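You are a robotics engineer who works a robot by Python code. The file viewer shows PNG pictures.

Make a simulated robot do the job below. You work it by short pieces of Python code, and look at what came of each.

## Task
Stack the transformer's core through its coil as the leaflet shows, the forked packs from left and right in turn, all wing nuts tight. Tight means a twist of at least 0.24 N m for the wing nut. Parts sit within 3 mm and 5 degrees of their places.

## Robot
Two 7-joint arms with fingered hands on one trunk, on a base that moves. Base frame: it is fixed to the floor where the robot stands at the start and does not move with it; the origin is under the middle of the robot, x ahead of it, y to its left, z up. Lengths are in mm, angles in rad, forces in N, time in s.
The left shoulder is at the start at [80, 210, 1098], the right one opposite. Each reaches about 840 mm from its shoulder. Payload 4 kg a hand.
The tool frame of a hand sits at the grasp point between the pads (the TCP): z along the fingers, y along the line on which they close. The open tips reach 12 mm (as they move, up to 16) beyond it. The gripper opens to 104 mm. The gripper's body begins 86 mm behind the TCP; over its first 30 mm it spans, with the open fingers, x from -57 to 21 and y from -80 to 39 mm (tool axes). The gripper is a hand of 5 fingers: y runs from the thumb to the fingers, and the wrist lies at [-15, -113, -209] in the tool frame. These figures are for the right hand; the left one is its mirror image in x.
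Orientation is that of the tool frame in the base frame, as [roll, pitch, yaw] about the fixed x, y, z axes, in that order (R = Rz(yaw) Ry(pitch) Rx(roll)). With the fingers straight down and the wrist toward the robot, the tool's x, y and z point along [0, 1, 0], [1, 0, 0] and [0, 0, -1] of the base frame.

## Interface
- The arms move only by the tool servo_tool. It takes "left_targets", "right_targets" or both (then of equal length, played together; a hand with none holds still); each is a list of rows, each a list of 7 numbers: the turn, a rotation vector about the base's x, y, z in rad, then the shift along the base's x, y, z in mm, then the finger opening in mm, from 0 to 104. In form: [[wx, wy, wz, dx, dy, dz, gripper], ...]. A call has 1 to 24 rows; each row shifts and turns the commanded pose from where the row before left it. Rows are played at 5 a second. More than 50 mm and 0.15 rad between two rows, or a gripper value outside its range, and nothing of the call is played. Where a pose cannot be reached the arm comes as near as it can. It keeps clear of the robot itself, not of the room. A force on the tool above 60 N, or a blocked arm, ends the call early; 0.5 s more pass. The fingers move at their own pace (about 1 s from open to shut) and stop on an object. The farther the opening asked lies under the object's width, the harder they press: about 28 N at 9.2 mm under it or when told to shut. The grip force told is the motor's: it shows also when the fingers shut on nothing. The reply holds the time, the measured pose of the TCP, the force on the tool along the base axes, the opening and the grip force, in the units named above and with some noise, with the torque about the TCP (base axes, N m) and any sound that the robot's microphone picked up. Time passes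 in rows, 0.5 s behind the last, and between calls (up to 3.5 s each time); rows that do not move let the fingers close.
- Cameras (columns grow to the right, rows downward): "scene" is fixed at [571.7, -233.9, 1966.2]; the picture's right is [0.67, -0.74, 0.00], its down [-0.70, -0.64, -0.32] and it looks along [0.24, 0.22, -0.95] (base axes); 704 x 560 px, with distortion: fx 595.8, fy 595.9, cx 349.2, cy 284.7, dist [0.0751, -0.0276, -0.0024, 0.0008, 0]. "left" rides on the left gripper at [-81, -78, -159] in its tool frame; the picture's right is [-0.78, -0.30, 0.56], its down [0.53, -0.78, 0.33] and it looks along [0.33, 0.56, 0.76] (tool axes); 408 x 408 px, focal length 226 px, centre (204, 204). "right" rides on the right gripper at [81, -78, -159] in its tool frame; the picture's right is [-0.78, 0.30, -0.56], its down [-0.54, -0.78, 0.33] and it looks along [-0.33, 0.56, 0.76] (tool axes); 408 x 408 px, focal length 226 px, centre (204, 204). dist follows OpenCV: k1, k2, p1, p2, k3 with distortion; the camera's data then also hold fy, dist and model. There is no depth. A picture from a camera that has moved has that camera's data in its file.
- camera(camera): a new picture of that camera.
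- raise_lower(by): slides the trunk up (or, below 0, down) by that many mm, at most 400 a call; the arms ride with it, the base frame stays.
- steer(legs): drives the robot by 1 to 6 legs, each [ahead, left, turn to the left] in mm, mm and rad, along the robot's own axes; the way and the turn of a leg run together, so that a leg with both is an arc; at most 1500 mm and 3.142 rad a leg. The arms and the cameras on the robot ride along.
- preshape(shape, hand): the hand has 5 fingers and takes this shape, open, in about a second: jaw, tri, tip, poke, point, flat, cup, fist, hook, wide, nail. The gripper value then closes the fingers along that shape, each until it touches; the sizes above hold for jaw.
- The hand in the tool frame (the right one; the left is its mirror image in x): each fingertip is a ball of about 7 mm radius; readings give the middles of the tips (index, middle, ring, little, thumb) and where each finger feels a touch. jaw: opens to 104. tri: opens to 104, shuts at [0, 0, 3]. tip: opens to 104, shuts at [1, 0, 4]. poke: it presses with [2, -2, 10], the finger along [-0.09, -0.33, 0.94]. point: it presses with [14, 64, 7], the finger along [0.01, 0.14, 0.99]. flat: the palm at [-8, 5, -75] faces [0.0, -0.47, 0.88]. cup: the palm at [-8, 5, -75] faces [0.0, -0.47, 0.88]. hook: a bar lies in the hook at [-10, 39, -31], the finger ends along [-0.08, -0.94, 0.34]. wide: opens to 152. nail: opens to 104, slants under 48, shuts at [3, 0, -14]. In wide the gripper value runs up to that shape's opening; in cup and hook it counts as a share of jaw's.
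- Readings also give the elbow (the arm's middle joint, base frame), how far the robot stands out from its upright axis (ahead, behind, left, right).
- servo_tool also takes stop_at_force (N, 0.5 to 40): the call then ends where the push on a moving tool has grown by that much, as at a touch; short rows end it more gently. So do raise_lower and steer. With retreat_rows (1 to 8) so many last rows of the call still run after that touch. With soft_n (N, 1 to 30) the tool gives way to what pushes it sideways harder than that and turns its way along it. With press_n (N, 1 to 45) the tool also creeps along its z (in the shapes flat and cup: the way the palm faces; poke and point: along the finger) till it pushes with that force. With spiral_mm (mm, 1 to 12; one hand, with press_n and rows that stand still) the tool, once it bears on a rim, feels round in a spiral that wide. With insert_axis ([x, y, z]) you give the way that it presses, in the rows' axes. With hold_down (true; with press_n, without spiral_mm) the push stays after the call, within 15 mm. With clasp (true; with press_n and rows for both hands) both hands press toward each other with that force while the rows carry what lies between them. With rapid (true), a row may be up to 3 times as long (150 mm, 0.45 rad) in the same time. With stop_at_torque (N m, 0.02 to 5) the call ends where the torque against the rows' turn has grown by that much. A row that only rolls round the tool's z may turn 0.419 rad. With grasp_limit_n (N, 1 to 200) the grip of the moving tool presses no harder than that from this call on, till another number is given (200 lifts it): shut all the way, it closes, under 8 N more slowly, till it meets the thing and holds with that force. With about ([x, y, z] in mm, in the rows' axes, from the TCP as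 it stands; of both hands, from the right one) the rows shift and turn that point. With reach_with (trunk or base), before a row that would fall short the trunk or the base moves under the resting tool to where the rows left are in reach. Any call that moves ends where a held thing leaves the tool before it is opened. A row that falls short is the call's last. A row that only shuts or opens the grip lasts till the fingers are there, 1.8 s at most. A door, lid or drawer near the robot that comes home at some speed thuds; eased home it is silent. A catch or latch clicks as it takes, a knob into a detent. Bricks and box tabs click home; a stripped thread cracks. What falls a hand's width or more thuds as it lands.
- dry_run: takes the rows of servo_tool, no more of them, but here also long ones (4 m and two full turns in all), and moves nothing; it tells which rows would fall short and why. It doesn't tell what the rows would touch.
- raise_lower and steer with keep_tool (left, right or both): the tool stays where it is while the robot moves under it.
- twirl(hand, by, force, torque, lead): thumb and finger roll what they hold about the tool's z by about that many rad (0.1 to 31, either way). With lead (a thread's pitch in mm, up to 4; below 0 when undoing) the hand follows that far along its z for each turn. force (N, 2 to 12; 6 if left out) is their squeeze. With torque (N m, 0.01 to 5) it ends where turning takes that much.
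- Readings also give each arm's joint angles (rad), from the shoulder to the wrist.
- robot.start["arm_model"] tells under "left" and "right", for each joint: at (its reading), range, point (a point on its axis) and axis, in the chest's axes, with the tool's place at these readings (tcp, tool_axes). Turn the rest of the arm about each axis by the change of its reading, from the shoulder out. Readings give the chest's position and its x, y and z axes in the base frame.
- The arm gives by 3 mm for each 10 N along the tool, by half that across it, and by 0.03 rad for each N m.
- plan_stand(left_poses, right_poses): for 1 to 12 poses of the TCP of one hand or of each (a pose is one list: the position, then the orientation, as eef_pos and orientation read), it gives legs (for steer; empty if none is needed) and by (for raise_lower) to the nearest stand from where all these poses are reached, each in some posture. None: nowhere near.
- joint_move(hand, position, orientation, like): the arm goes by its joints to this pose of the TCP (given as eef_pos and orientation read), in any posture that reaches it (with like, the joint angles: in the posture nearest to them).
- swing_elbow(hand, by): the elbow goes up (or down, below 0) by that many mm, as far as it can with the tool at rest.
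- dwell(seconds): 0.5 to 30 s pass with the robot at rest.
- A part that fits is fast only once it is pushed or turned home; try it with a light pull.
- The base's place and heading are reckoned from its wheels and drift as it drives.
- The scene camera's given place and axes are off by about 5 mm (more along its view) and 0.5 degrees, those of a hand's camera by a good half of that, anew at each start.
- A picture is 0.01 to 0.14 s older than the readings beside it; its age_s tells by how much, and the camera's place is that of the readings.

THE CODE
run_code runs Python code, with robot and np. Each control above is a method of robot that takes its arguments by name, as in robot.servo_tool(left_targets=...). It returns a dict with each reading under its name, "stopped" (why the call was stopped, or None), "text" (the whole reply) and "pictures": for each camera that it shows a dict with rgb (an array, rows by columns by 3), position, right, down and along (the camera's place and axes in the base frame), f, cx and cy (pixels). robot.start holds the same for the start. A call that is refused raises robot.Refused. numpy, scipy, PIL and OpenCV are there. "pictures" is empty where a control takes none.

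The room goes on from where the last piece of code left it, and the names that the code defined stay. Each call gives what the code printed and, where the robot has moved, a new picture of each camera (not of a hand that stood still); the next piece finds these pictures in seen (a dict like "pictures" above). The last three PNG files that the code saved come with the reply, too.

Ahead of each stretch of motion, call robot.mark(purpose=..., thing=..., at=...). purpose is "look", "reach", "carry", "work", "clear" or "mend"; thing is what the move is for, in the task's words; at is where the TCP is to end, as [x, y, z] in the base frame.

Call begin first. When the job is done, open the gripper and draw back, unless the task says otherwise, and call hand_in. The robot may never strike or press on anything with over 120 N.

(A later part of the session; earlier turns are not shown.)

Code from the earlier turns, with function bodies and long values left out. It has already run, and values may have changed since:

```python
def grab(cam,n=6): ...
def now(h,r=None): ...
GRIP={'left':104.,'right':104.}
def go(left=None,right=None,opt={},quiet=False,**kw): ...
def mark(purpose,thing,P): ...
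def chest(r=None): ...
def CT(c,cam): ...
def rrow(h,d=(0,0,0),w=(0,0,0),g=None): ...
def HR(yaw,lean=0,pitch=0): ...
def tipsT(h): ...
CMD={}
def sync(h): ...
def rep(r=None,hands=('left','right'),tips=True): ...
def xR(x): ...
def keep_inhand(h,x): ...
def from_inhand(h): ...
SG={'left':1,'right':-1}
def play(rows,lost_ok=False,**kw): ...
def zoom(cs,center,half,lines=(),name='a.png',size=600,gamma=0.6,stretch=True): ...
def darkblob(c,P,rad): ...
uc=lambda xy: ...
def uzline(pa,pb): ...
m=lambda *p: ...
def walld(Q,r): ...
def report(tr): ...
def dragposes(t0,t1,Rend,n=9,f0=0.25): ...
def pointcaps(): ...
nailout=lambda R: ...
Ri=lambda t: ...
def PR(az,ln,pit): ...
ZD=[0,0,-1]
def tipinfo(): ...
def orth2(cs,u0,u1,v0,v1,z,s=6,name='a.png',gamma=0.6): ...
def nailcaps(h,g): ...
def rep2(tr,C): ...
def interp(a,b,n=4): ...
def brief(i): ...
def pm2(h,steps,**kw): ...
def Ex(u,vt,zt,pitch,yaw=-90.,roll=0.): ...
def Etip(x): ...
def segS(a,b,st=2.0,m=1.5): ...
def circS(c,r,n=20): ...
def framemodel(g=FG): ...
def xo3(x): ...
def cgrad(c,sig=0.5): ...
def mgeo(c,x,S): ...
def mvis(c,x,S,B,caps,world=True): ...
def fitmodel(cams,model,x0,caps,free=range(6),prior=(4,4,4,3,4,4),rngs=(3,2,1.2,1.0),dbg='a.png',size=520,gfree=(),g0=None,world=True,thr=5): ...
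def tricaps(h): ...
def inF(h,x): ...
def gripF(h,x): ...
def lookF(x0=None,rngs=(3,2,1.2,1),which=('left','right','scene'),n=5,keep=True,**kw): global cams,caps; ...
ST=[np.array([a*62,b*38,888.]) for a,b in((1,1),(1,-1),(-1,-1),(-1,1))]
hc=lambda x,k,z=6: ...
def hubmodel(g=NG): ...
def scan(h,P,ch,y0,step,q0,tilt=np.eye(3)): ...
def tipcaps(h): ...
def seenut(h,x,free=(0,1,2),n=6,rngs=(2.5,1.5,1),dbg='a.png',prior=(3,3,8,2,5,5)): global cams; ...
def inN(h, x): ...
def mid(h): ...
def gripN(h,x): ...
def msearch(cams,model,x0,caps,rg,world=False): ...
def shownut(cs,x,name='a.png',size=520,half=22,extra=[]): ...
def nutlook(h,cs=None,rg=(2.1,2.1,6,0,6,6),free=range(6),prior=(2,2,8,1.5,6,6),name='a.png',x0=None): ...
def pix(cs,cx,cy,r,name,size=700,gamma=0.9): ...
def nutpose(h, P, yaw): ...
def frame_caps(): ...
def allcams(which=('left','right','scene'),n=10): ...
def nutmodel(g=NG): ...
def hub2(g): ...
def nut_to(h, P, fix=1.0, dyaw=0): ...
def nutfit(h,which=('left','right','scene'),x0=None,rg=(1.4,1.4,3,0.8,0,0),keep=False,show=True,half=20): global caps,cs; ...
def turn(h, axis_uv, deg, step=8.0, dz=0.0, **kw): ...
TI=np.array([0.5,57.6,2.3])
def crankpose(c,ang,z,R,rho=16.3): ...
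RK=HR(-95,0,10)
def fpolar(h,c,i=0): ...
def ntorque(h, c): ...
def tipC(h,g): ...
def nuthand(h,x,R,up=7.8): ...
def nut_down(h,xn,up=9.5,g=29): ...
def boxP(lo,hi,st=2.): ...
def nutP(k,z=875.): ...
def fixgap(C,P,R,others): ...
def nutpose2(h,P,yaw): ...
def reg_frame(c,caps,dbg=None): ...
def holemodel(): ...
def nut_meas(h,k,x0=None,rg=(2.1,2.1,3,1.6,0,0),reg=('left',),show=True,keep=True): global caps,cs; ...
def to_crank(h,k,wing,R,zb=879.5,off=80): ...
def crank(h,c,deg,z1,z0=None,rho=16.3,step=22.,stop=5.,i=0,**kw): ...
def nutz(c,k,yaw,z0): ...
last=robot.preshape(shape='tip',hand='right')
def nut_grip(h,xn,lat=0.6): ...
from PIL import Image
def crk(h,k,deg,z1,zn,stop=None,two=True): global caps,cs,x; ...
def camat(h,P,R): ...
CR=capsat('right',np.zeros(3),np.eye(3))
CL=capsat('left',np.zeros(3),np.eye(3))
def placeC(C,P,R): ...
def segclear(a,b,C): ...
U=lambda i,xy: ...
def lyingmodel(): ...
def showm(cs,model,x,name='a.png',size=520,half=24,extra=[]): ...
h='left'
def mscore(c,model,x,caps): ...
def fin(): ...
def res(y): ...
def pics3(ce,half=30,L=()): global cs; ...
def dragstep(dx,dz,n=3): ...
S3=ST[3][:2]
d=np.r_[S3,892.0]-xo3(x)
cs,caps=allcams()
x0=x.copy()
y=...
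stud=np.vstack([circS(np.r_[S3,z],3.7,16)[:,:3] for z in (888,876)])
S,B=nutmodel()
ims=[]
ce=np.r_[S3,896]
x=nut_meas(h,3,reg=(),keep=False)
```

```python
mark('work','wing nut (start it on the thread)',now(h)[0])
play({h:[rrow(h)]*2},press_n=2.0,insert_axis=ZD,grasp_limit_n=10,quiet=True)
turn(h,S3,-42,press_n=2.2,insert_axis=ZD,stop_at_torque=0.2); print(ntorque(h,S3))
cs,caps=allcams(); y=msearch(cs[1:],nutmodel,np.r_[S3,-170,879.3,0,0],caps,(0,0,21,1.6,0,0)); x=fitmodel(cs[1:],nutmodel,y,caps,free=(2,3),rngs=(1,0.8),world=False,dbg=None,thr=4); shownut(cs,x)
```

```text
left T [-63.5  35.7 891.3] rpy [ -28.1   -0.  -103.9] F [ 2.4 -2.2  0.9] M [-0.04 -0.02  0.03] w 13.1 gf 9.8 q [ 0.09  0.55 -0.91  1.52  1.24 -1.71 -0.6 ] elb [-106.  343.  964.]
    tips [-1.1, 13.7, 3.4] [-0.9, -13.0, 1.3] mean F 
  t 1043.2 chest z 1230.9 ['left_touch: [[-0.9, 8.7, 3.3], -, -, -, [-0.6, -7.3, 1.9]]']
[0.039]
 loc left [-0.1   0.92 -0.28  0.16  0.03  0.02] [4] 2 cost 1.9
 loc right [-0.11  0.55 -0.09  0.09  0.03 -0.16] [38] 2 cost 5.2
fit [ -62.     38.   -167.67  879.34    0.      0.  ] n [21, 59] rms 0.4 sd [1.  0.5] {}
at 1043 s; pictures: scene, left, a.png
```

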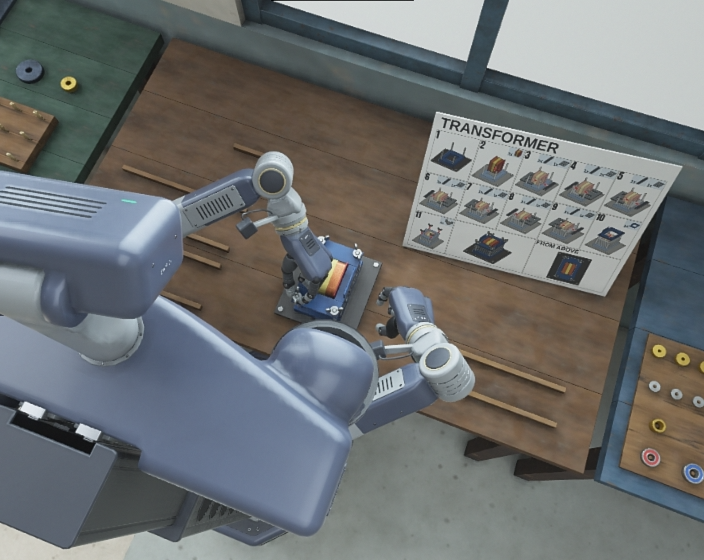

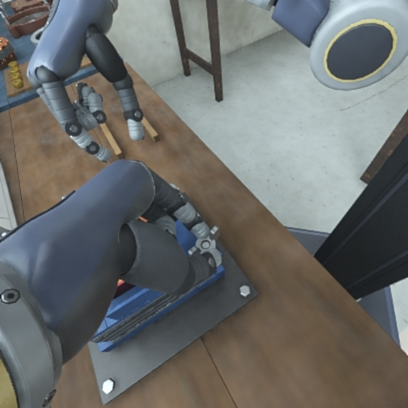

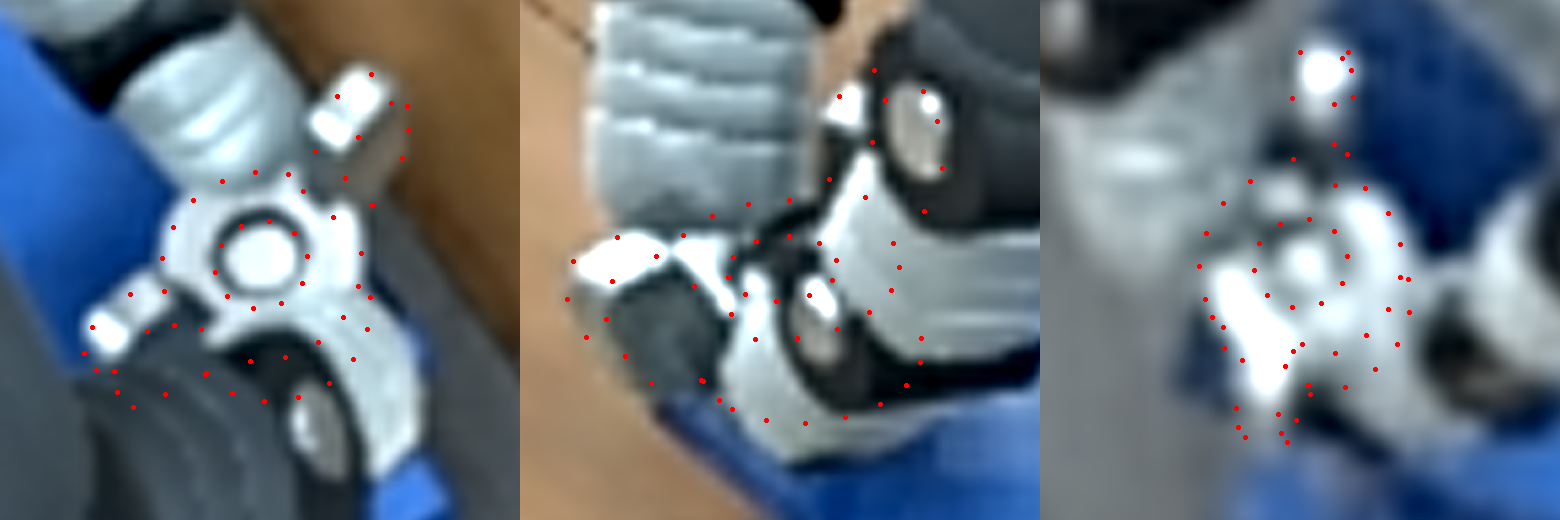

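```python
to_crank('left',3,-168,RK)
mark('work','wing nut (spin it down)',CMD['left'][0]-[0,0,17])
def crk(h,k,deg,z1,zn,stop=None,z0=None,use=(0,1)):
    global cs,caps,x
    crank(h,ST[k],deg,z1,z0=z0,step=30,rho=16.8,stop=stop); print(last['stopped'],ntorque(h,ST[k]))
    cs,caps=allcams(); a=fpolar(h,ST[k])[1]; cc=[cs[i] for i in use]
    y=msearch(cc,nutmodel,np.r_[ST[k][:2],a-32,zn,0,0],caps,(0,0,45,2.4,0,0)); x=fitmodel(cc,nutmodel,y,caps,free=(2,3),rngs=(1,0.8),world=False,dbg=None,thr=4); shownut(cs,x,half=30)
crk('left',3,-630,895.3,878.2,z0=896.6)
```

```text
[ 15.6 -96.2 912.2] [-0.6, 57.8, 1.7]
  track err left [ 0.7  2.4 -2.3] [-0.07 -0.09 -0.06]
left T [-39.2  91.7 905.3] rpy [  0.1   9.9 -95. ] F [-0.8 -0.   0. ] M [ 0.   -0.02  0.  ] w 99.8 gf 0.1 q [ 0.34  0.42 -1.1   2.    0.74 -1.76 -0.57] elb [-149.  369.  948.]
    tips [0.5, 53.5, 4.0] [-0.5, -59.7, 1.5] mean F 
  t 1052.6 chest z 1230.8 []
finger [ 18.9   5.5 892.2] None [0.5, 53.5, 4.0]
None [0.04]
 loc left [-0.5  -0.15 -0.68  0.16  0.11 -0.17] [25] 2 cost 11.2
 loc right [-0.1   0.49 -0.12  0.08  0.03 -0.17] [38] 2 cost 5.5
fit [-62.    38.    19.01 878.56   0.     0.  ] n [55, 47] rms 0.34 sd [1.7 0.2] {}
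at 1053 s; pictures: scene, left, a.png
```

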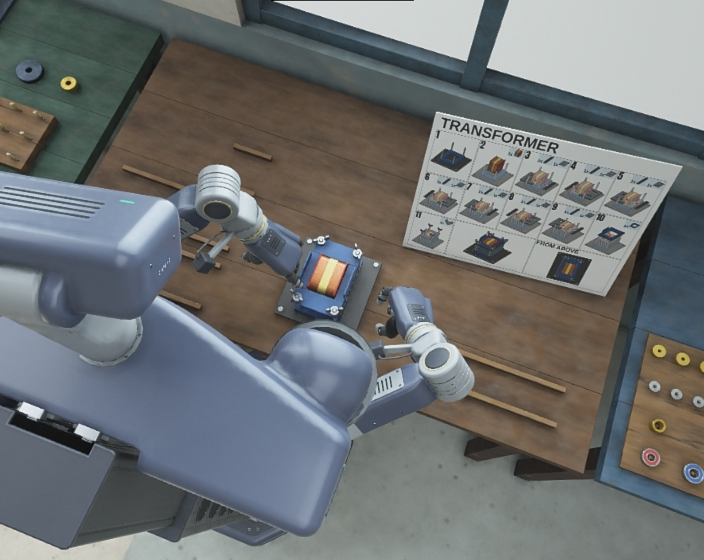

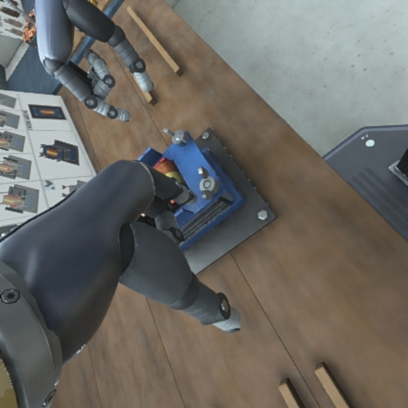

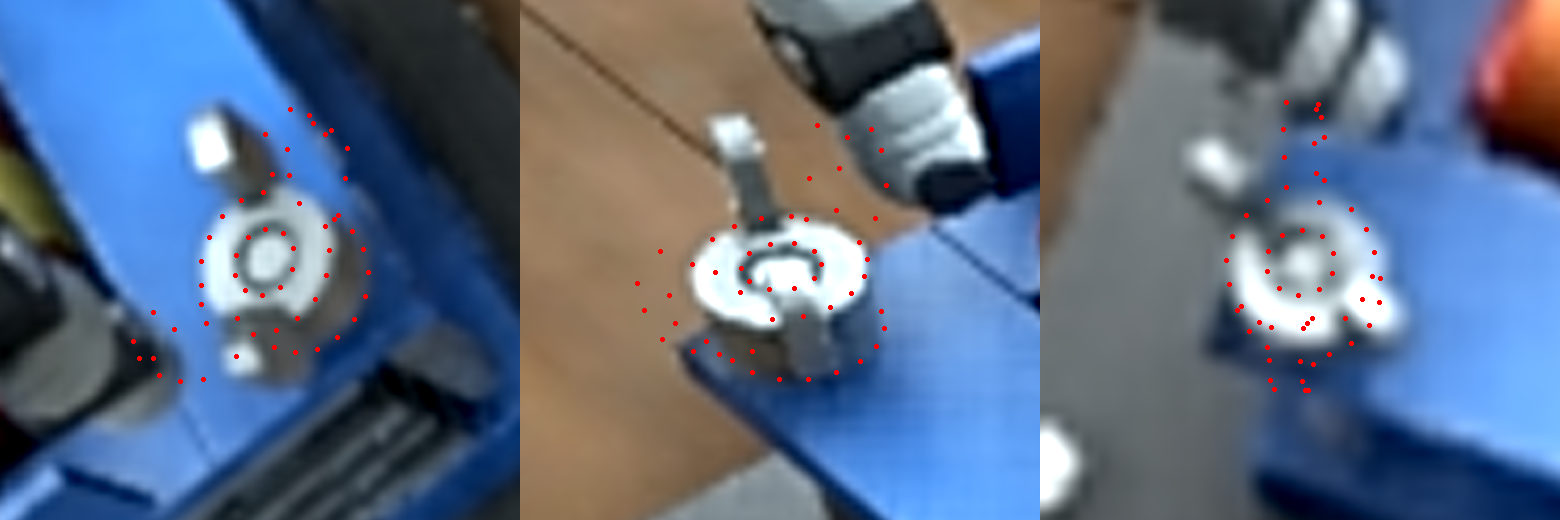

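```python
def crk(h,k,deg,z1,zn,stop=None,z0=None,use=(0,1),step=30):
    global cs,caps,x
    r0,a0,zf=fpolar(h,ST[k]); P,R=now(h); t=P+R@(TI*[SG[h],1,1])+(CMD[h][0]-P)*0.5; c=ST[k]; rho=16.8; z0=zf if z0 is None else z0
    a0=np.degrees(np.arctan2(*(t[:2]-c[:2])[::-1])); n=int(np.ceil(abs(deg)/step)); rows=[]
    for i in range(n):
        a=np.radians(a0+deg*(i+1)/n); p=np.array([c[0]+rho*np.cos(a),c[1]+rho*np.sin(a),z0+(z1-z0)*(i+1)/n]); rows.append(rrow(h,p-t)); t=p
    play({h:rows},**({'stop_at_force':stop} if stop else {})); print('finger',np.round(fpolar(h,c),1),last['stopped'],ntorque(h,ST[k]))
    cs,caps=allcams(); a=fpolar(h,ST[k])[1]; cc=[cs[i] for i in use]
    y=msearch(cc,nutmodel,np.r_[ST[k][:2],a-32,zn,0,0],caps,(0,0,87,1.6,0,0)); x=fitmodel(cc,nutmodel,y,caps,free=(2,3),rngs=(1,0.8),world=False,dbg=None,thr=4); shownut(cs,x,half=30)
crk('left',3,-600,894.6,877.2,z0=895.6,step=25)
```

```text
track err left [-2.2  0.2 -1.2] [-0.17 -0.01 -0.11]
left T [-65.5 109.3 906.5] rpy [  0.    9.8 -95.1] F [-1.  -0.4  0.5] M [-0.01  0.04 -0.07] w 101.4 gf 0.0 q [ 0.48  0.29 -1.18  2.11  0.67 -1.83 -0.63] elb [-187.  368.  938.]
    tips [-1.0, 56.2, 3.1] [-0.5, -59.7, 1.5] mean F 
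  t 1057.9 chest z 1229.6 ['left_touch: [[3.2, 59.2, 2.8], -, -, -, -]']
finger [ 19.2 119.2 893.9] None [0.002, 0.015]
 loc left [ 0.19 -0.16 -0.76  0.22 -0.   -0.04] [31] 2 cost 23.1
 loc right [-0.09  0.7  -0.23  0.08  0.03 -0.15] [37] 2 cost 6.5
fit [-62.    38.    86.74 876.42   0.     0.  ] n [2, 75] rms 0.3 sd [0.7 0.3] {}
at 1058 s; pictures: scene, left, a.png
```

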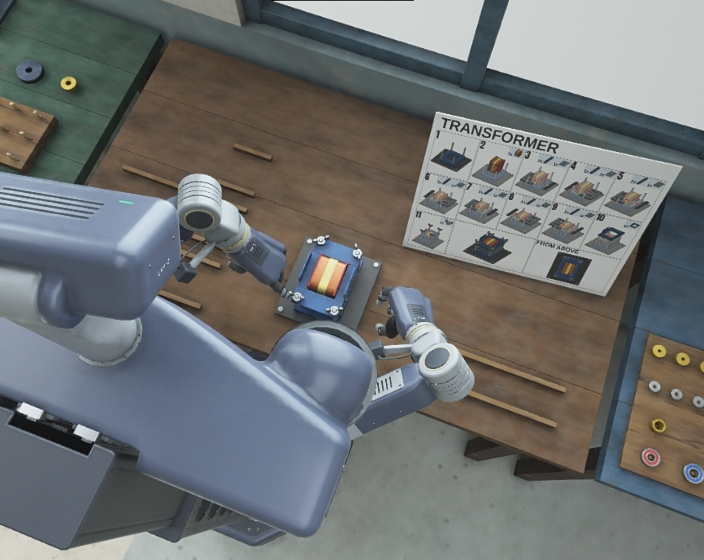

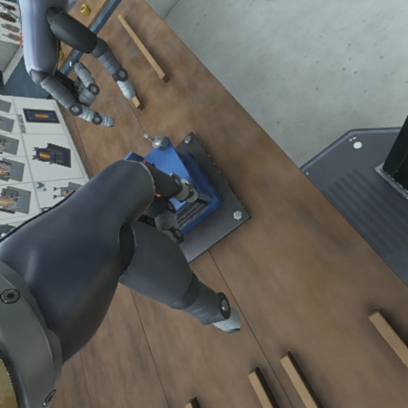

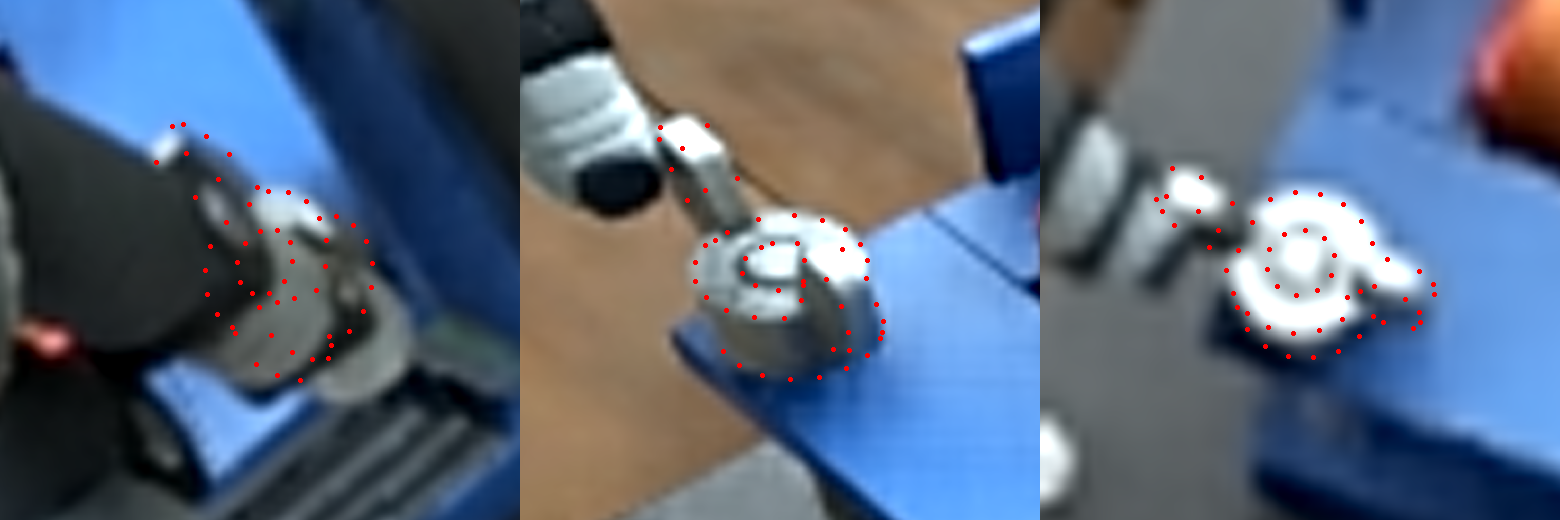

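```python
crk('left',3,-400,892.8,875.2,z0=894.2,step=25,stop=4.5)
```

```text
track err left [-1.9  2.2 -0.2] [-0.14 -0.   -0.15]
left T [-54.2 112.5 905.2] rpy [  0.    9.8 -95.2] F [-1.3  1.5  0.3] M [-0.06  0.02 -0.09] w 103.6 gf 0.1 q [ 0.48  0.33 -1.17  2.07  0.71 -1.81 -0.64] elb [-178.  375.  942.]
    tips [1.4, 58.0, 2.5] [-0.5, -59.7, 1.5] mean F 
  t 1063.0 chest z 1229.5 ['left_touch: [[5.7, 64.6, 3.4], -, -, -, -]']
finger [ 18.4  77.3 892.9] None [0.015, 0.025]
 loc left [ 0.46 -0.07 -0.46  0.18 -0.06 -0.09] [33] 2 cost 17.1
 loc right [ 0.05  0.8   0.09  0.16 -0.01 -0.16] [38] 2 cost 5.4
fit [-62.    38.    41.36 875.45   0.     0.  ] n [45, 67] rms 0.34 sd [0.9 0.2] {}
at 1063 s; pictures: scene, left, a.png
```

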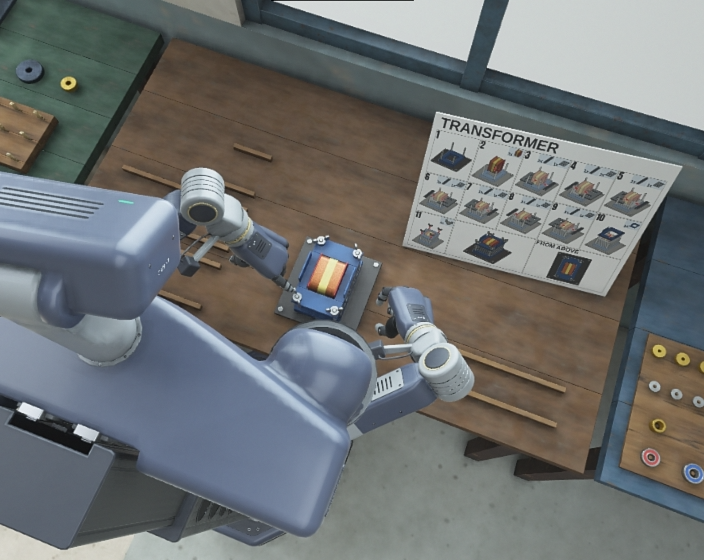

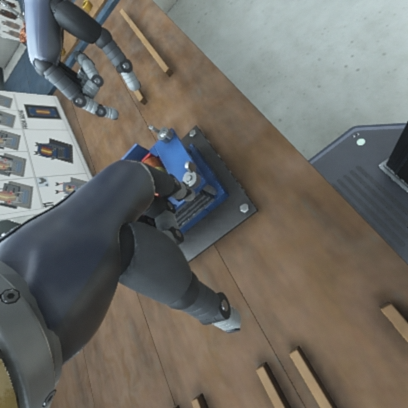

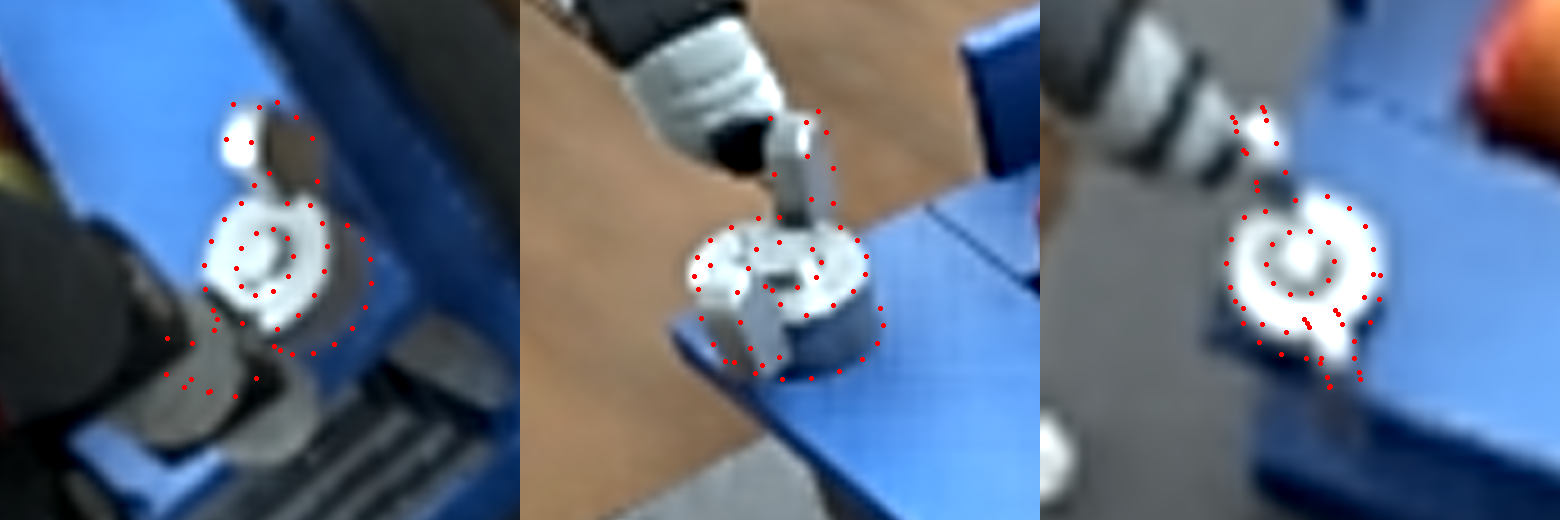

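```python
crk('left',3,-270,892.2,874.8,z0=892.8,step=22,stop=4.0)
```

```text
track err left [-0.1 -0.7  1.2] [-0.18  0.    0.1 ]
left T [-73.1  96.4 905.5] rpy [  0.    9.7 -94.9] F [ 0.2 -2.2  1.7] M [-0.08  0.01  0.01] w 104.1 gf 0.1 q [ 0.44  0.29 -1.2   2.1   0.65 -1.8  -0.58] elb [-188.  366.  937.]
    tips [-1.5, 60.4, 1.1] [-0.5, -59.7, 1.5] mean F 
  t 1066.6 chest z 1229.5 ['left_touch: [[1.3, 56.3, 1.1], -, -, -, -]']
finger [  17.7 -177.9  894.2] None [0.022, 0.032]
 loc left [ 0.29  0.03 -0.45  0.16 -0.02 -0.05] [34] 2 cost 8.5
 loc right [ 0.33  0.64  0.09  0.12 -0.06 -0.17] [38] 2 cost 5.4
fit [ -62.     38.   -223.54  874.58    0.      0.  ] n [45, 68] rms 0.36 sd [0.9 0.2] {}
at 1067 s; pictures: scene, left, a.png
```

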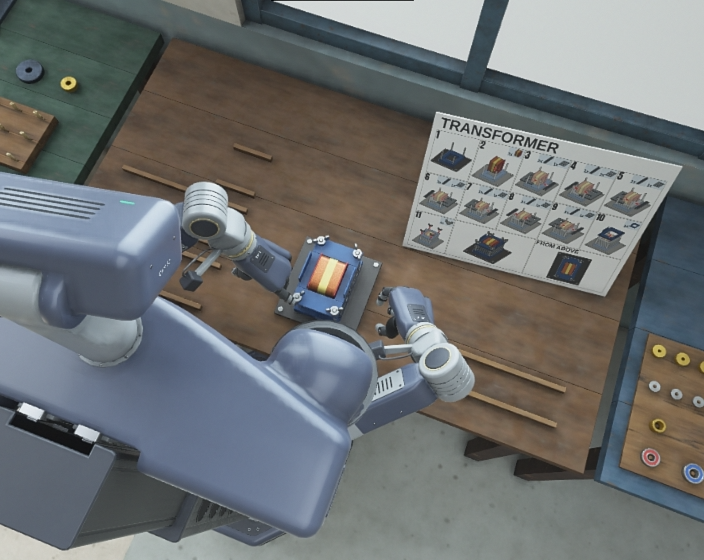

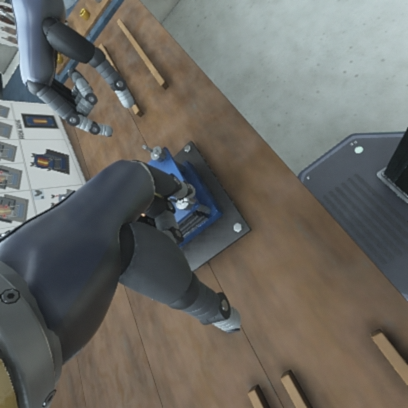

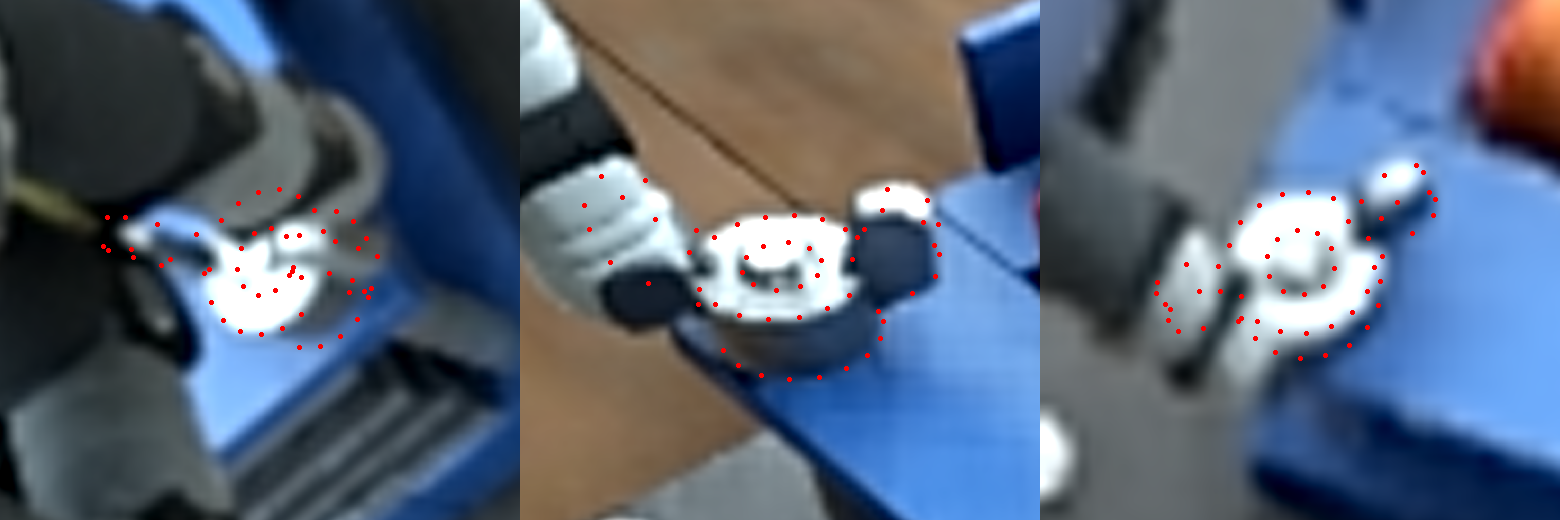

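```python
crk('left',3,-270,891.2,874.0,z0=892.2,step=20,stop=4.0)
```

```text
left T [-59.3 113.9 903.6] rpy [ -0.4   9.9 -96. ] F [-2.   0.9  1.1] M [-0.05 -0.02 -0.12] w 104.1 gf 0.2 q [ 0.49  0.3  -1.17  2.09  0.7  -1.83 -0.66] elb [-185.  370.  939.]
    tips [0.9, 58.9, 2.8] [-0.5, -59.7, 1.5] mean F 
  t 1069.1 chest z 1229.5 ['left_touch: [[6.2, 66.7, 4.3], -, -, -, -]', "stopped in row 6 (left hand): the force on the tool changed by as much as was asked; the commanded pose now lies on the row's line, as far along as the tool got"]
finger [ 18.7  97.4 890.7] stopped in row 6 (left hand): the force on the tool changed by as much as was asked; the commanded pose now lies on the row's line, as far along as the tool got [0.035, 0.023]
 loc left [ 0.44 -0.05 -1.14  0.43 -0.04 -0.03] [32] 2 cost 42.0
 loc right [ 0.3   0.6   0.21  0.15 -0.05 -0.16] [37] 2 cost 5.0
fit [-62.    38.    66.01 873.85   0.     0.  ] n [21, 76] rms 0.36 sd [0.8 0.3] {}
at 1069 s; pictures: scene, left, a.png
```

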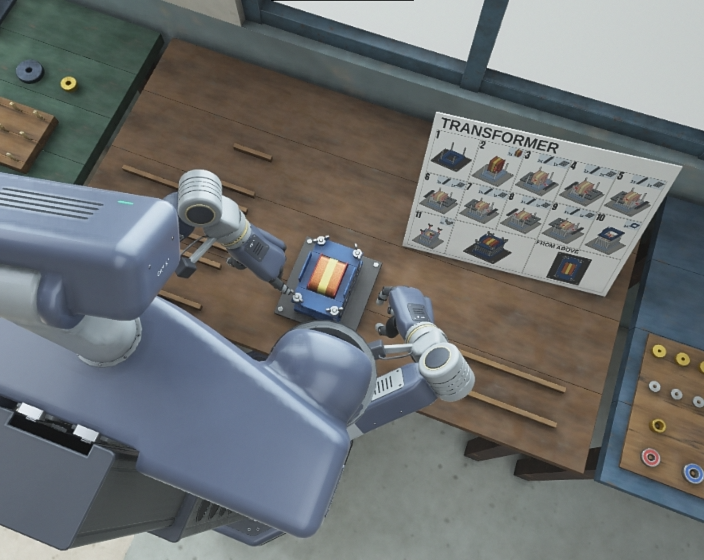

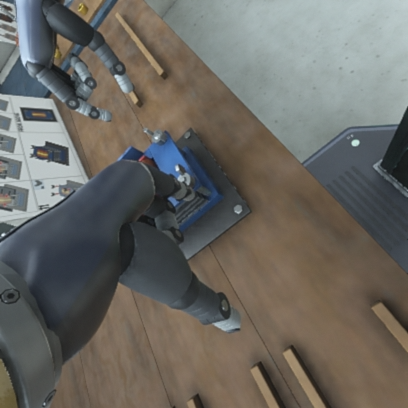

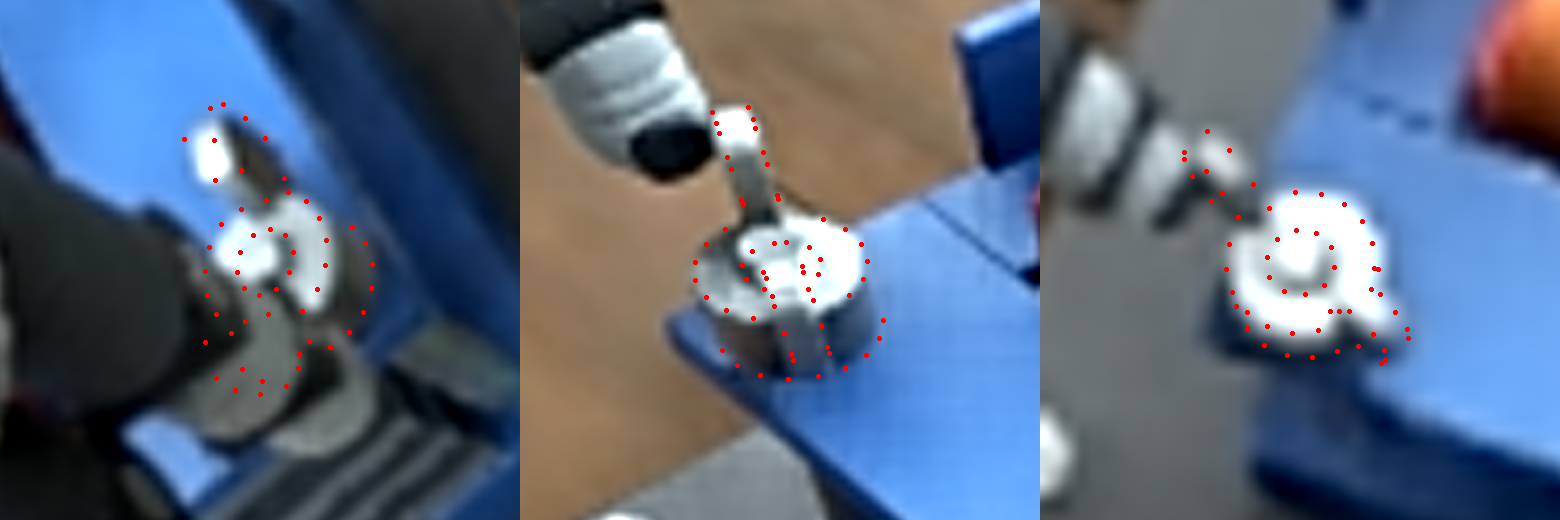

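```python
crk('left',3,-75,890.8,873.8,z0=890.8,step=12,use=(1,2))
```

```text
track err left [ 1.3 -0.5 -0.4] [-0.2  -0.27  0.86]
left T [-39.8 100.1 902.6] rpy [ -0.1   9.7 -95.1] F [-0.2 -0.   0.1] M [-0.02 -0.    0.05] w 104.1 gf 0.0 q [ 0.4   0.39 -1.12  2.01  0.74 -1.77 -0.61] elb [-159.  375.  946.]
    tips [0.9, 58.9, 2.8] [-0.5, -59.7, 1.5] mean F 
  t 1070.9 chest z 1229.5 ['left_touch: [[-4.2, 57.4, 1.1], -, -, -, -]']
finger [ 18.6  14.4 889.9] None [0.063, 0.001]
 loc left [ 0.3  -0.11 -0.78  0.21 -0.03 -0.07] [22] 2 cost 21.8
 loc right [ 0.29  0.63  0.18  0.15 -0.05 -0.18] [38] 2 cost 4.8
fit [-62.    38.    35.65 874.14   0.     0.  ] n [65, 67] rms 0.34 sd [1.2 0.2] {}
at 1071 s; pictures: scene, left, a.png
```

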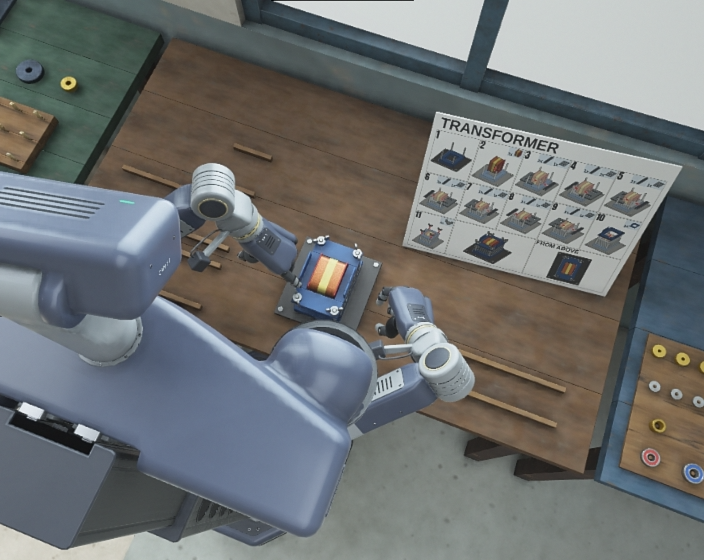

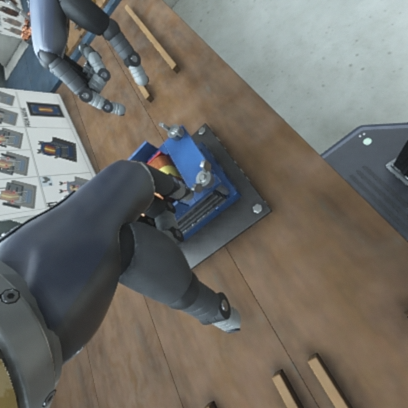

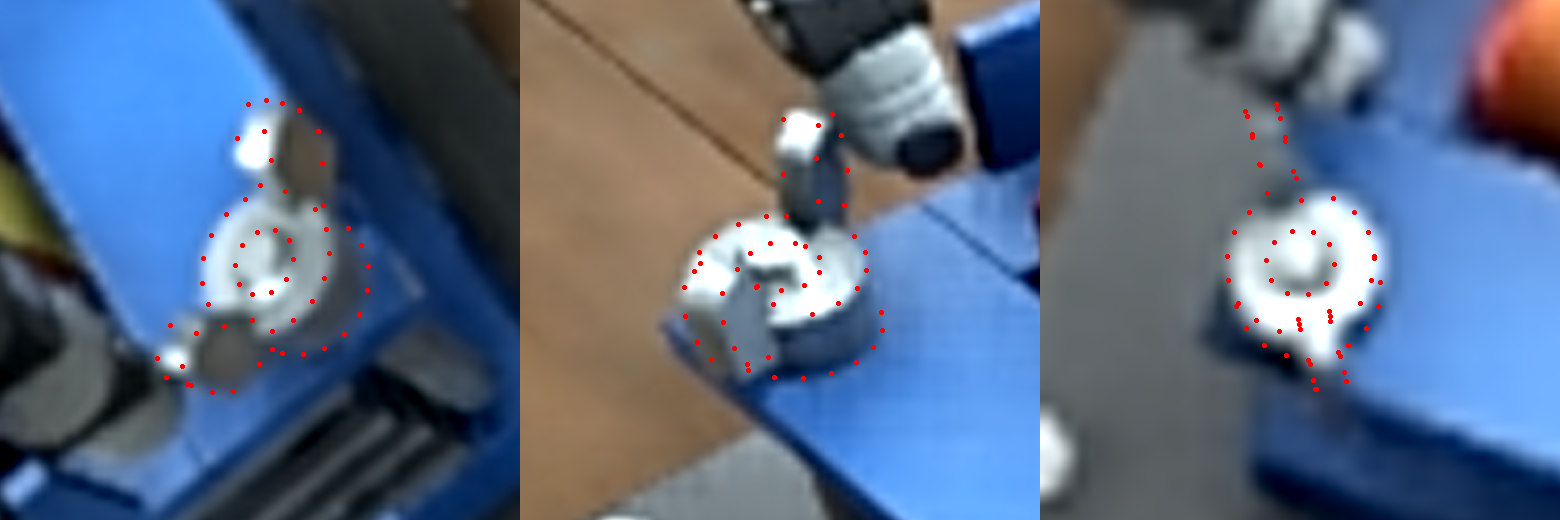

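```python
MIDT=np.array([-0.7,-0.5,3.5])
def tpose(h,k,yaw,z=888.,lean=0,off=(0,0)):
    R=HR(yaw,lean); return np.r_[ST[k][:2]+np.array(off),z]-R@(MIDT*[SG[h],1,1]),R
C=np.vstack([tipC('left',16)[:30],CL[30:]])
for k in range(4):
    print(k,' '.join('%d:%.0f'%(y,fixgap(C,*tpose('left',k,y),[j for j in range(4) if j!=k])) for y in range(0,-181,-15)))
for k in range(4): print(k,scan('left',tpose('left',k,-90)[0],chest(),-90,15,last['left_joint angles']))
QR=placeC(CR,*now('right'))
for k in range(4):
    print(k,' '.join('%d:%.0f'%(y,(np.linalg.norm(placeC(CL,*tpose('left',k,y))[:,None,:3]-QR[None,:,:3],axis=2)-CL[:,None,3]-QR[None,:,3]).min()) for y in range(0,-181,-15)))
cs,caps=allcams()
for k,(yw,z0) in enumerate([(-53,875.5),(36,874.8),(113,874.8),(36,874)]):
    y=msearch(cs[1:],nutmodel,np.r_[ST[k][:2],yw,z0,0,0],caps,(0,0,9,1.6,0,0)); fitmodel(cs[1:],nutmodel,y,caps,free=(2,3),rngs=(1,0.8),world=False,dbg=None,thr=4)
```

```text
0 0:4 -15:3 -30:6 -45:10 -60:16 -75:21 -90:17 -105:12 -120:8 -135:4 -150:2 -165:2 -180:2
1 0:4 -15:3 -30:3 -45:6 -60:9 -75:14 -90:18 -105:21 -120:15 -135:9 -150:3 -165:1 -180:3
2 0:2 -15:2 -30:5 -45:11 -60:17 -75:20 -90:17 -105:12 -120:8 -135:5 -150:3 -165:3 -180:4
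3 0:3 -15:2 -30:2 -45:5 -60:9 -75:13 -90:18 -105:20 -120:15 -135:9 -150:5 -165:3 -180:4
0 -195:0.0 -180:0.1 -165:0.1 -150:0.2 -135:0.3 -120:0.4 -105:0.5 -90:0.6 -75:0.6 -60:0.6 -45:0.6 -30:0.5 -15:0.4 0:0.3 15:0.1 30:0.0
1 -210:0.0 -195:0.1 -180:0.1 -165:0.2 -150:0.3 -135:0.4 -120:0.5 -105:0.6 -90:0.7 -75:0.7 -60:0.7 -45:0.6 -30:0.5 -15:0.4 0:0.3 15:0.1 30:0.0
2 -225:0.0 -210:0.0 -195:0.1 -180:0.2 -165:0.3 -150:0.4 -135:0.5 -120:0.6 -105:0.6 -90:0.6 -75:0.6 -60:0.6 -45:0.5 -30:0.3 -15:0.2 0:0.0
3 -210:0.0 -195:0.0 -180:0.1 -165:0.2 -150:0.3 -135:0.3 -120:0.4 -105:0.4 -90:0.4 -75:0.5 -60:0.4 -45:0.4 -30:0.4 -15:0.5 0:0.5 15:0.4 30:0.4 45:0.3 60:0.2 75:0.1 90:0.0 105:0.0
0 0:78 -15:98 -30:116 -45:109 -60:100 -75:89 -90:83 -105:81 -120:85 -135:86 -150:79 -165:77 -180:81
1 0:30 -15:40 -30:57 -45:49 -60:42 -75:32 -90:24 -105:15 -120:12 -135:17 -150:23 -165:14 -180:11
2 0:-26 -15:6 -30:29 -45:27 -60:32 -75:40 -90:31 -105:25 -120:24 -135:26 -150:32 -165:34 -180:34
3 0:48 -15:77 -30:99 -45:92 -60:89 -75:91 -90:98 -105:94 -120:91 -135:93 -150:98 -165:105 -180:105
 loc left [ 0.32 -0.09 -0.78  0.21 -0.03 -0.06] [23] 2 cost 23.0
 loc right [ 0.29  0.63  0.18  0.14 -0.05 -0.18] [38] 2 cost 4.8
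fit [ 62.    38.   -51.56 874.95   0.     0.  ] n [80, 82] rms 0.38 sd [1.9 0.2] {}
fit [ 62.   -38.    34.83 875.4    0.     0.  ] n [63, 81] rms 0.35 sd [1.2 0.4] {}
fit [-62.   -38.   114.63 874.78   0.     0.  ] n [83, 78] rms 0.35 sd [1.  0.3] {}
fit [-62.    38.    35.   874.17   0.     0.  ] n [65, 67] rms 0.33 sd [1.  0.2] {}
at 1071 s; pictures: none, as the robot has not moved
```

```python
h='left'; sync(h); P0,R0=CMD[h]; A=tpose(h,3,-88,z=903)
mark('reach','wing nut (to tighten it)',A[0]-[0,0,15])
go(left=[(P0+[0,0,14],R0,100),(P0*0.5+A[0]*0.5+[0,0,14],HR(-92,0,5),55),A+(21,)],vmax=16,rnd=8)
def relnut(h,k,wing,z0=874.3,show=True,rg=(3.5,3.5,6,0,0,0),zfix=True):
    c=CT(grab(h,10),h); caps=tipcaps(h); y=msearch([c],nutmodel,np.r_[ST[k][:2],wing,z0,0,0],caps,rg)
    y=fitmodel([c],nutmodel,y,caps,free=(0,1,2),rngs=(1.2,1),world=False,dbg=None,thr=3)
    if show: shownut([c],y,half=28,extra=[(tipsT(h)[[0,4]],'lime')])
    print(inN(h,y).tolist()); return y
xn=relnut(h,3,35)
```

```text
track err left [0.2 0.9 0.5] [ 0.38 -0.1   0.17]
left T [-61.1  38.4 907. ] rpy [  0.1   0.4 -87.8] F [ 0.3 -0.3 -0.2] M [ 0.05 -0.02  0.  ] w 27.7 gf 0.1 q [ 0.3   0.27 -1.13  2.04  0.61 -1.57 -0.47] elb [-186.  355.  936.]
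    tips [0.1, 19.1, 3.7] [-0.3, -22.2, 3.0] mean F 
  t 1072.8 chest z 1229.5 []
fit [-62.55  36.41  32.33 874.3    0.     0.  ] n [81] rms 0.33 sd [0.2 0.2 1.4] {}
[[17.1, 1.4, 28.9], [-24.2, 1.4, 29.8]]
at 1073 s; pictures: scene, left, a.png
```

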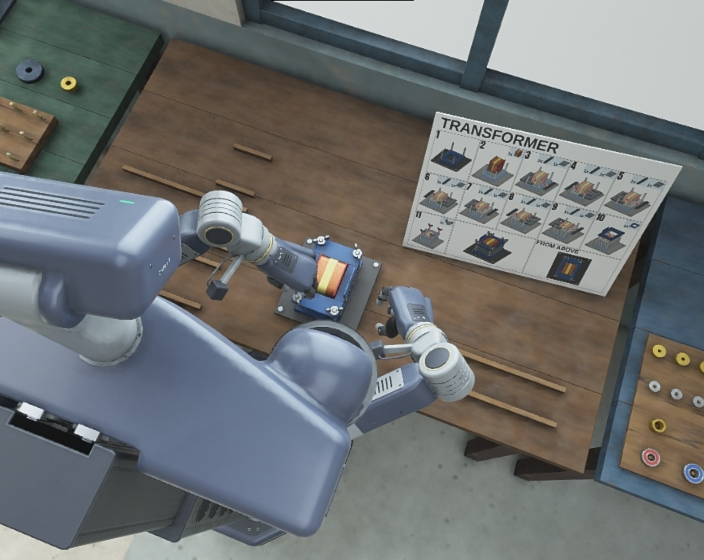

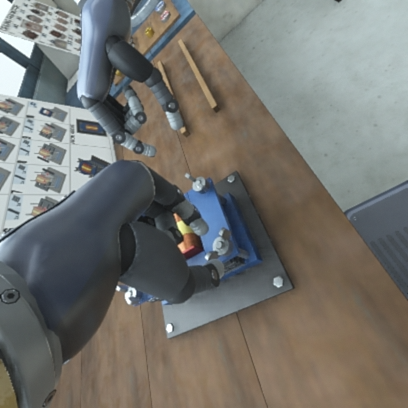

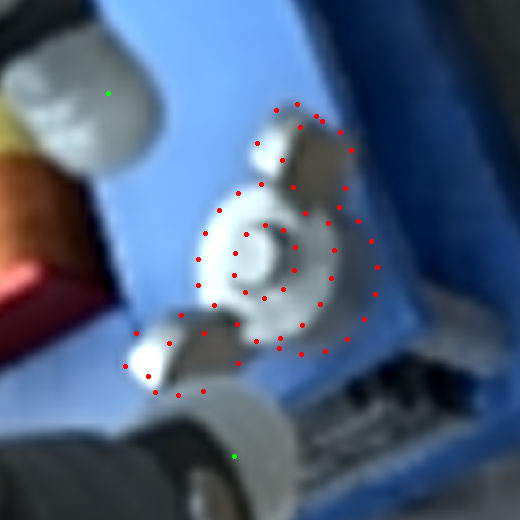

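```python
def seat_pinch(h,xn,zn=13.5,g=15):
    P,R=now(h); d=xo3(xn)+[0,0,zn]-(P+R@(MIDT*[SG[h],1,1])); n=max(3,int(np.ceil(abs(d[2])/3.5))); g0=GRIP[h]
    play({h:[rrow(h,(d[0]/2,d[1]/2,d[2]/n),g=g0)]*2+[rrow(h,(0,0,d[2]/n),g=g0)]*(n-2)},stop_at_force=4,quiet=True,grasp_limit_n=200); print(last['stopped'])
    play({h:[rrow(h,g=g)]},quiet=True); print(inN(h,xn).tolist(),last.get(h+'_touch'),last[h+'_gripper_width'],last[h+'_gripper_force'])
seat_pinch(h,xn)
xn=relnut(h,3,32)
```

```text
None
[[9.1, -0.4, 15.2], [-8.3, -0.4, 15.5]] [[-1.9, 7.9, 8.9], None, None, None, [2.0, -6.5, 5.0]] 14.4 3.8
fit [-64.58  38.35  25.   874.3    0.     0.  ] n [25] rms 0.42 sd [0.5 0.4 2.7] {}
[[11.0, 1.7, 15.2], [-6.4, 1.7, 15.5]]
at 1075 s; pictures: scene, left, a.png
```

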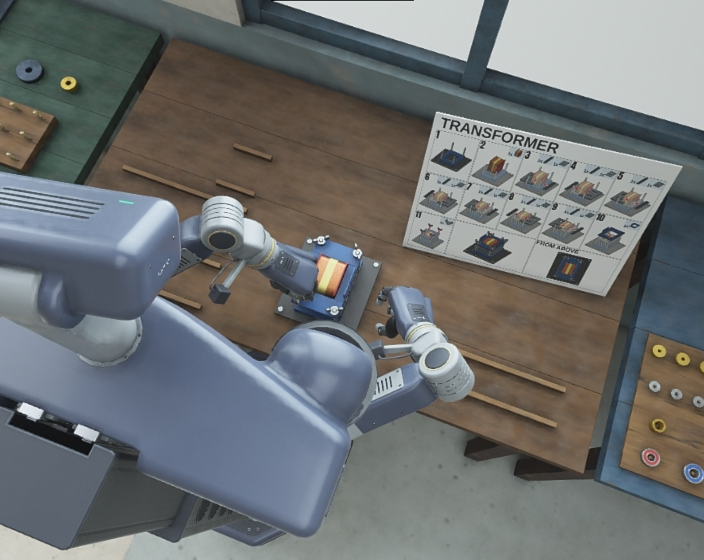

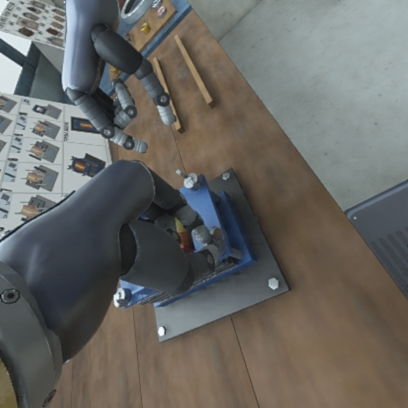

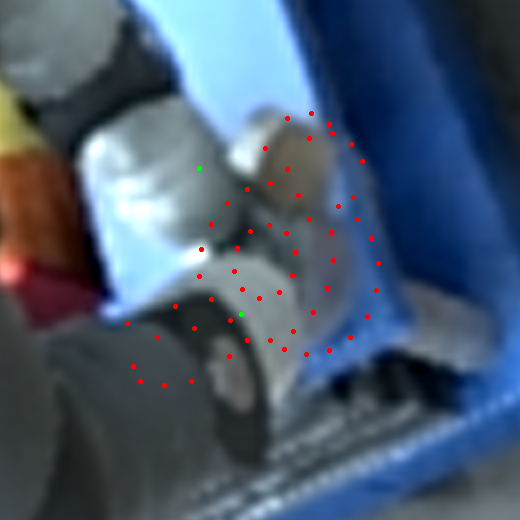

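```python
xn=np.array([-62.5,36.6,33,874.3,0,0])
play({h:[rrow(h,g=22),rrow(h,(0,0,-0.8),g=22),rrow(h,(0,0,-0.7),g=19)]},lost_ok=True,quiet=True)
def st(h,xn):
    print('tips',inN(h,xn).tolist(),'tool',last[h+'_fingertips'][0],last[h+'_fingertips'][4],'touch',last.get(h+'_touch'),'w',last[h+'_gripper_width'],'gf',last[h+'_gripper_force'],'tq',ntorque(h,xo3(xn)))
st(h,xn)
```

```text
tips [[18.5, 0.5, 10.1], [-16.8, 0.5, 12.0]] tool [-1.1, 17.5, 4.1] [0.1, -17.8, 2.4] touch None w 19.5 gf 0.1 tq [-0.019]
at 1077 s; pictures: scene, left
```

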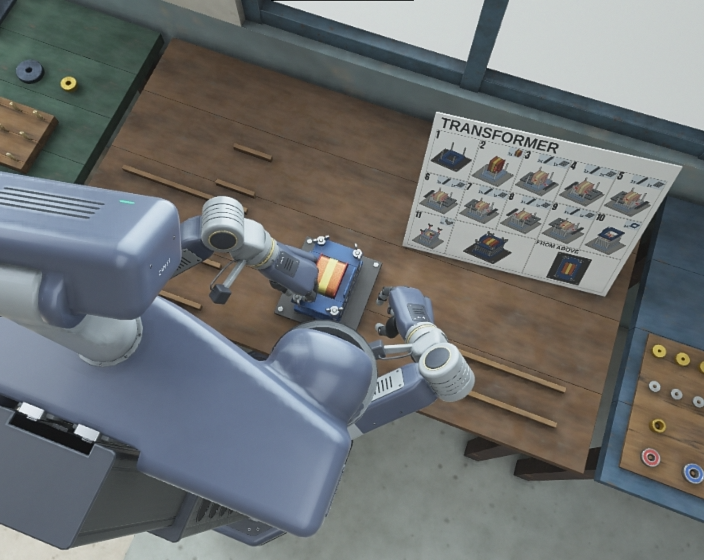

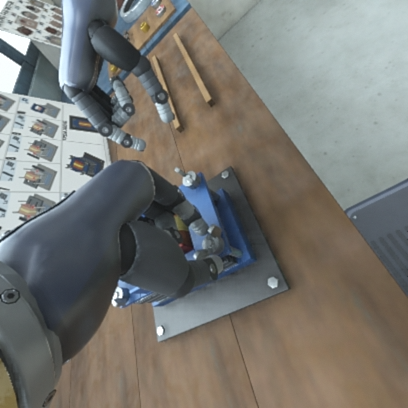

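```python
play({h:[rrow(h,(0,0.2,-0.7))]*5},stop_at_force=2.5,quiet=True); print(last['stopped']); st(h,xn)
play({h:[rrow(h,g=0)]},grasp_limit_n=16,quiet=True); st(h,xn); rep(hands=[h])
```

```text
None
tips [[17.3, 0.1, 6.5], [-18.0, 0.1, 8.4]] tool [-1.1, 17.5, 4.1] [0.1, -17.8, 2.4] touch None w 19.6 gf 0.0 tq [0.02]
tips [[12.5, 1.8, 7.6], [-13.3, 1.8, 8.3]] tool [-1.3, 13.2, 4.0] [0.4, -12.6, 3.5] touch [[-2.6, 8.5, 3.7], None, None, None, [-1.6, -7.0, 3.2]] w 11.5 gf 15.6 tq [0.026]
left T [-60.3  37.2 886. ] rpy [  0.3   0.3 -87.8] F [ 3.  -1.2  0.2] M [-0.08  0.01  0.03] w 11.5 gf 15.6 q [ 0.36  0.18 -1.16  2.01  0.56 -1.54 -0.56] elb [-215.  347.  929.]
    tips [-1.3, 13.2, 4.0] [0.4, -12.6, 3.5] mean F [ 1.   -0.13  0.28]
  t 1079.6 chest z 1230.7 ['left_touch: [[-2.6, 8.5, 3.7], -, -, -, [-1.6, -7.0, 3.2]]']
at 1080 s; pictures: scene, left
```

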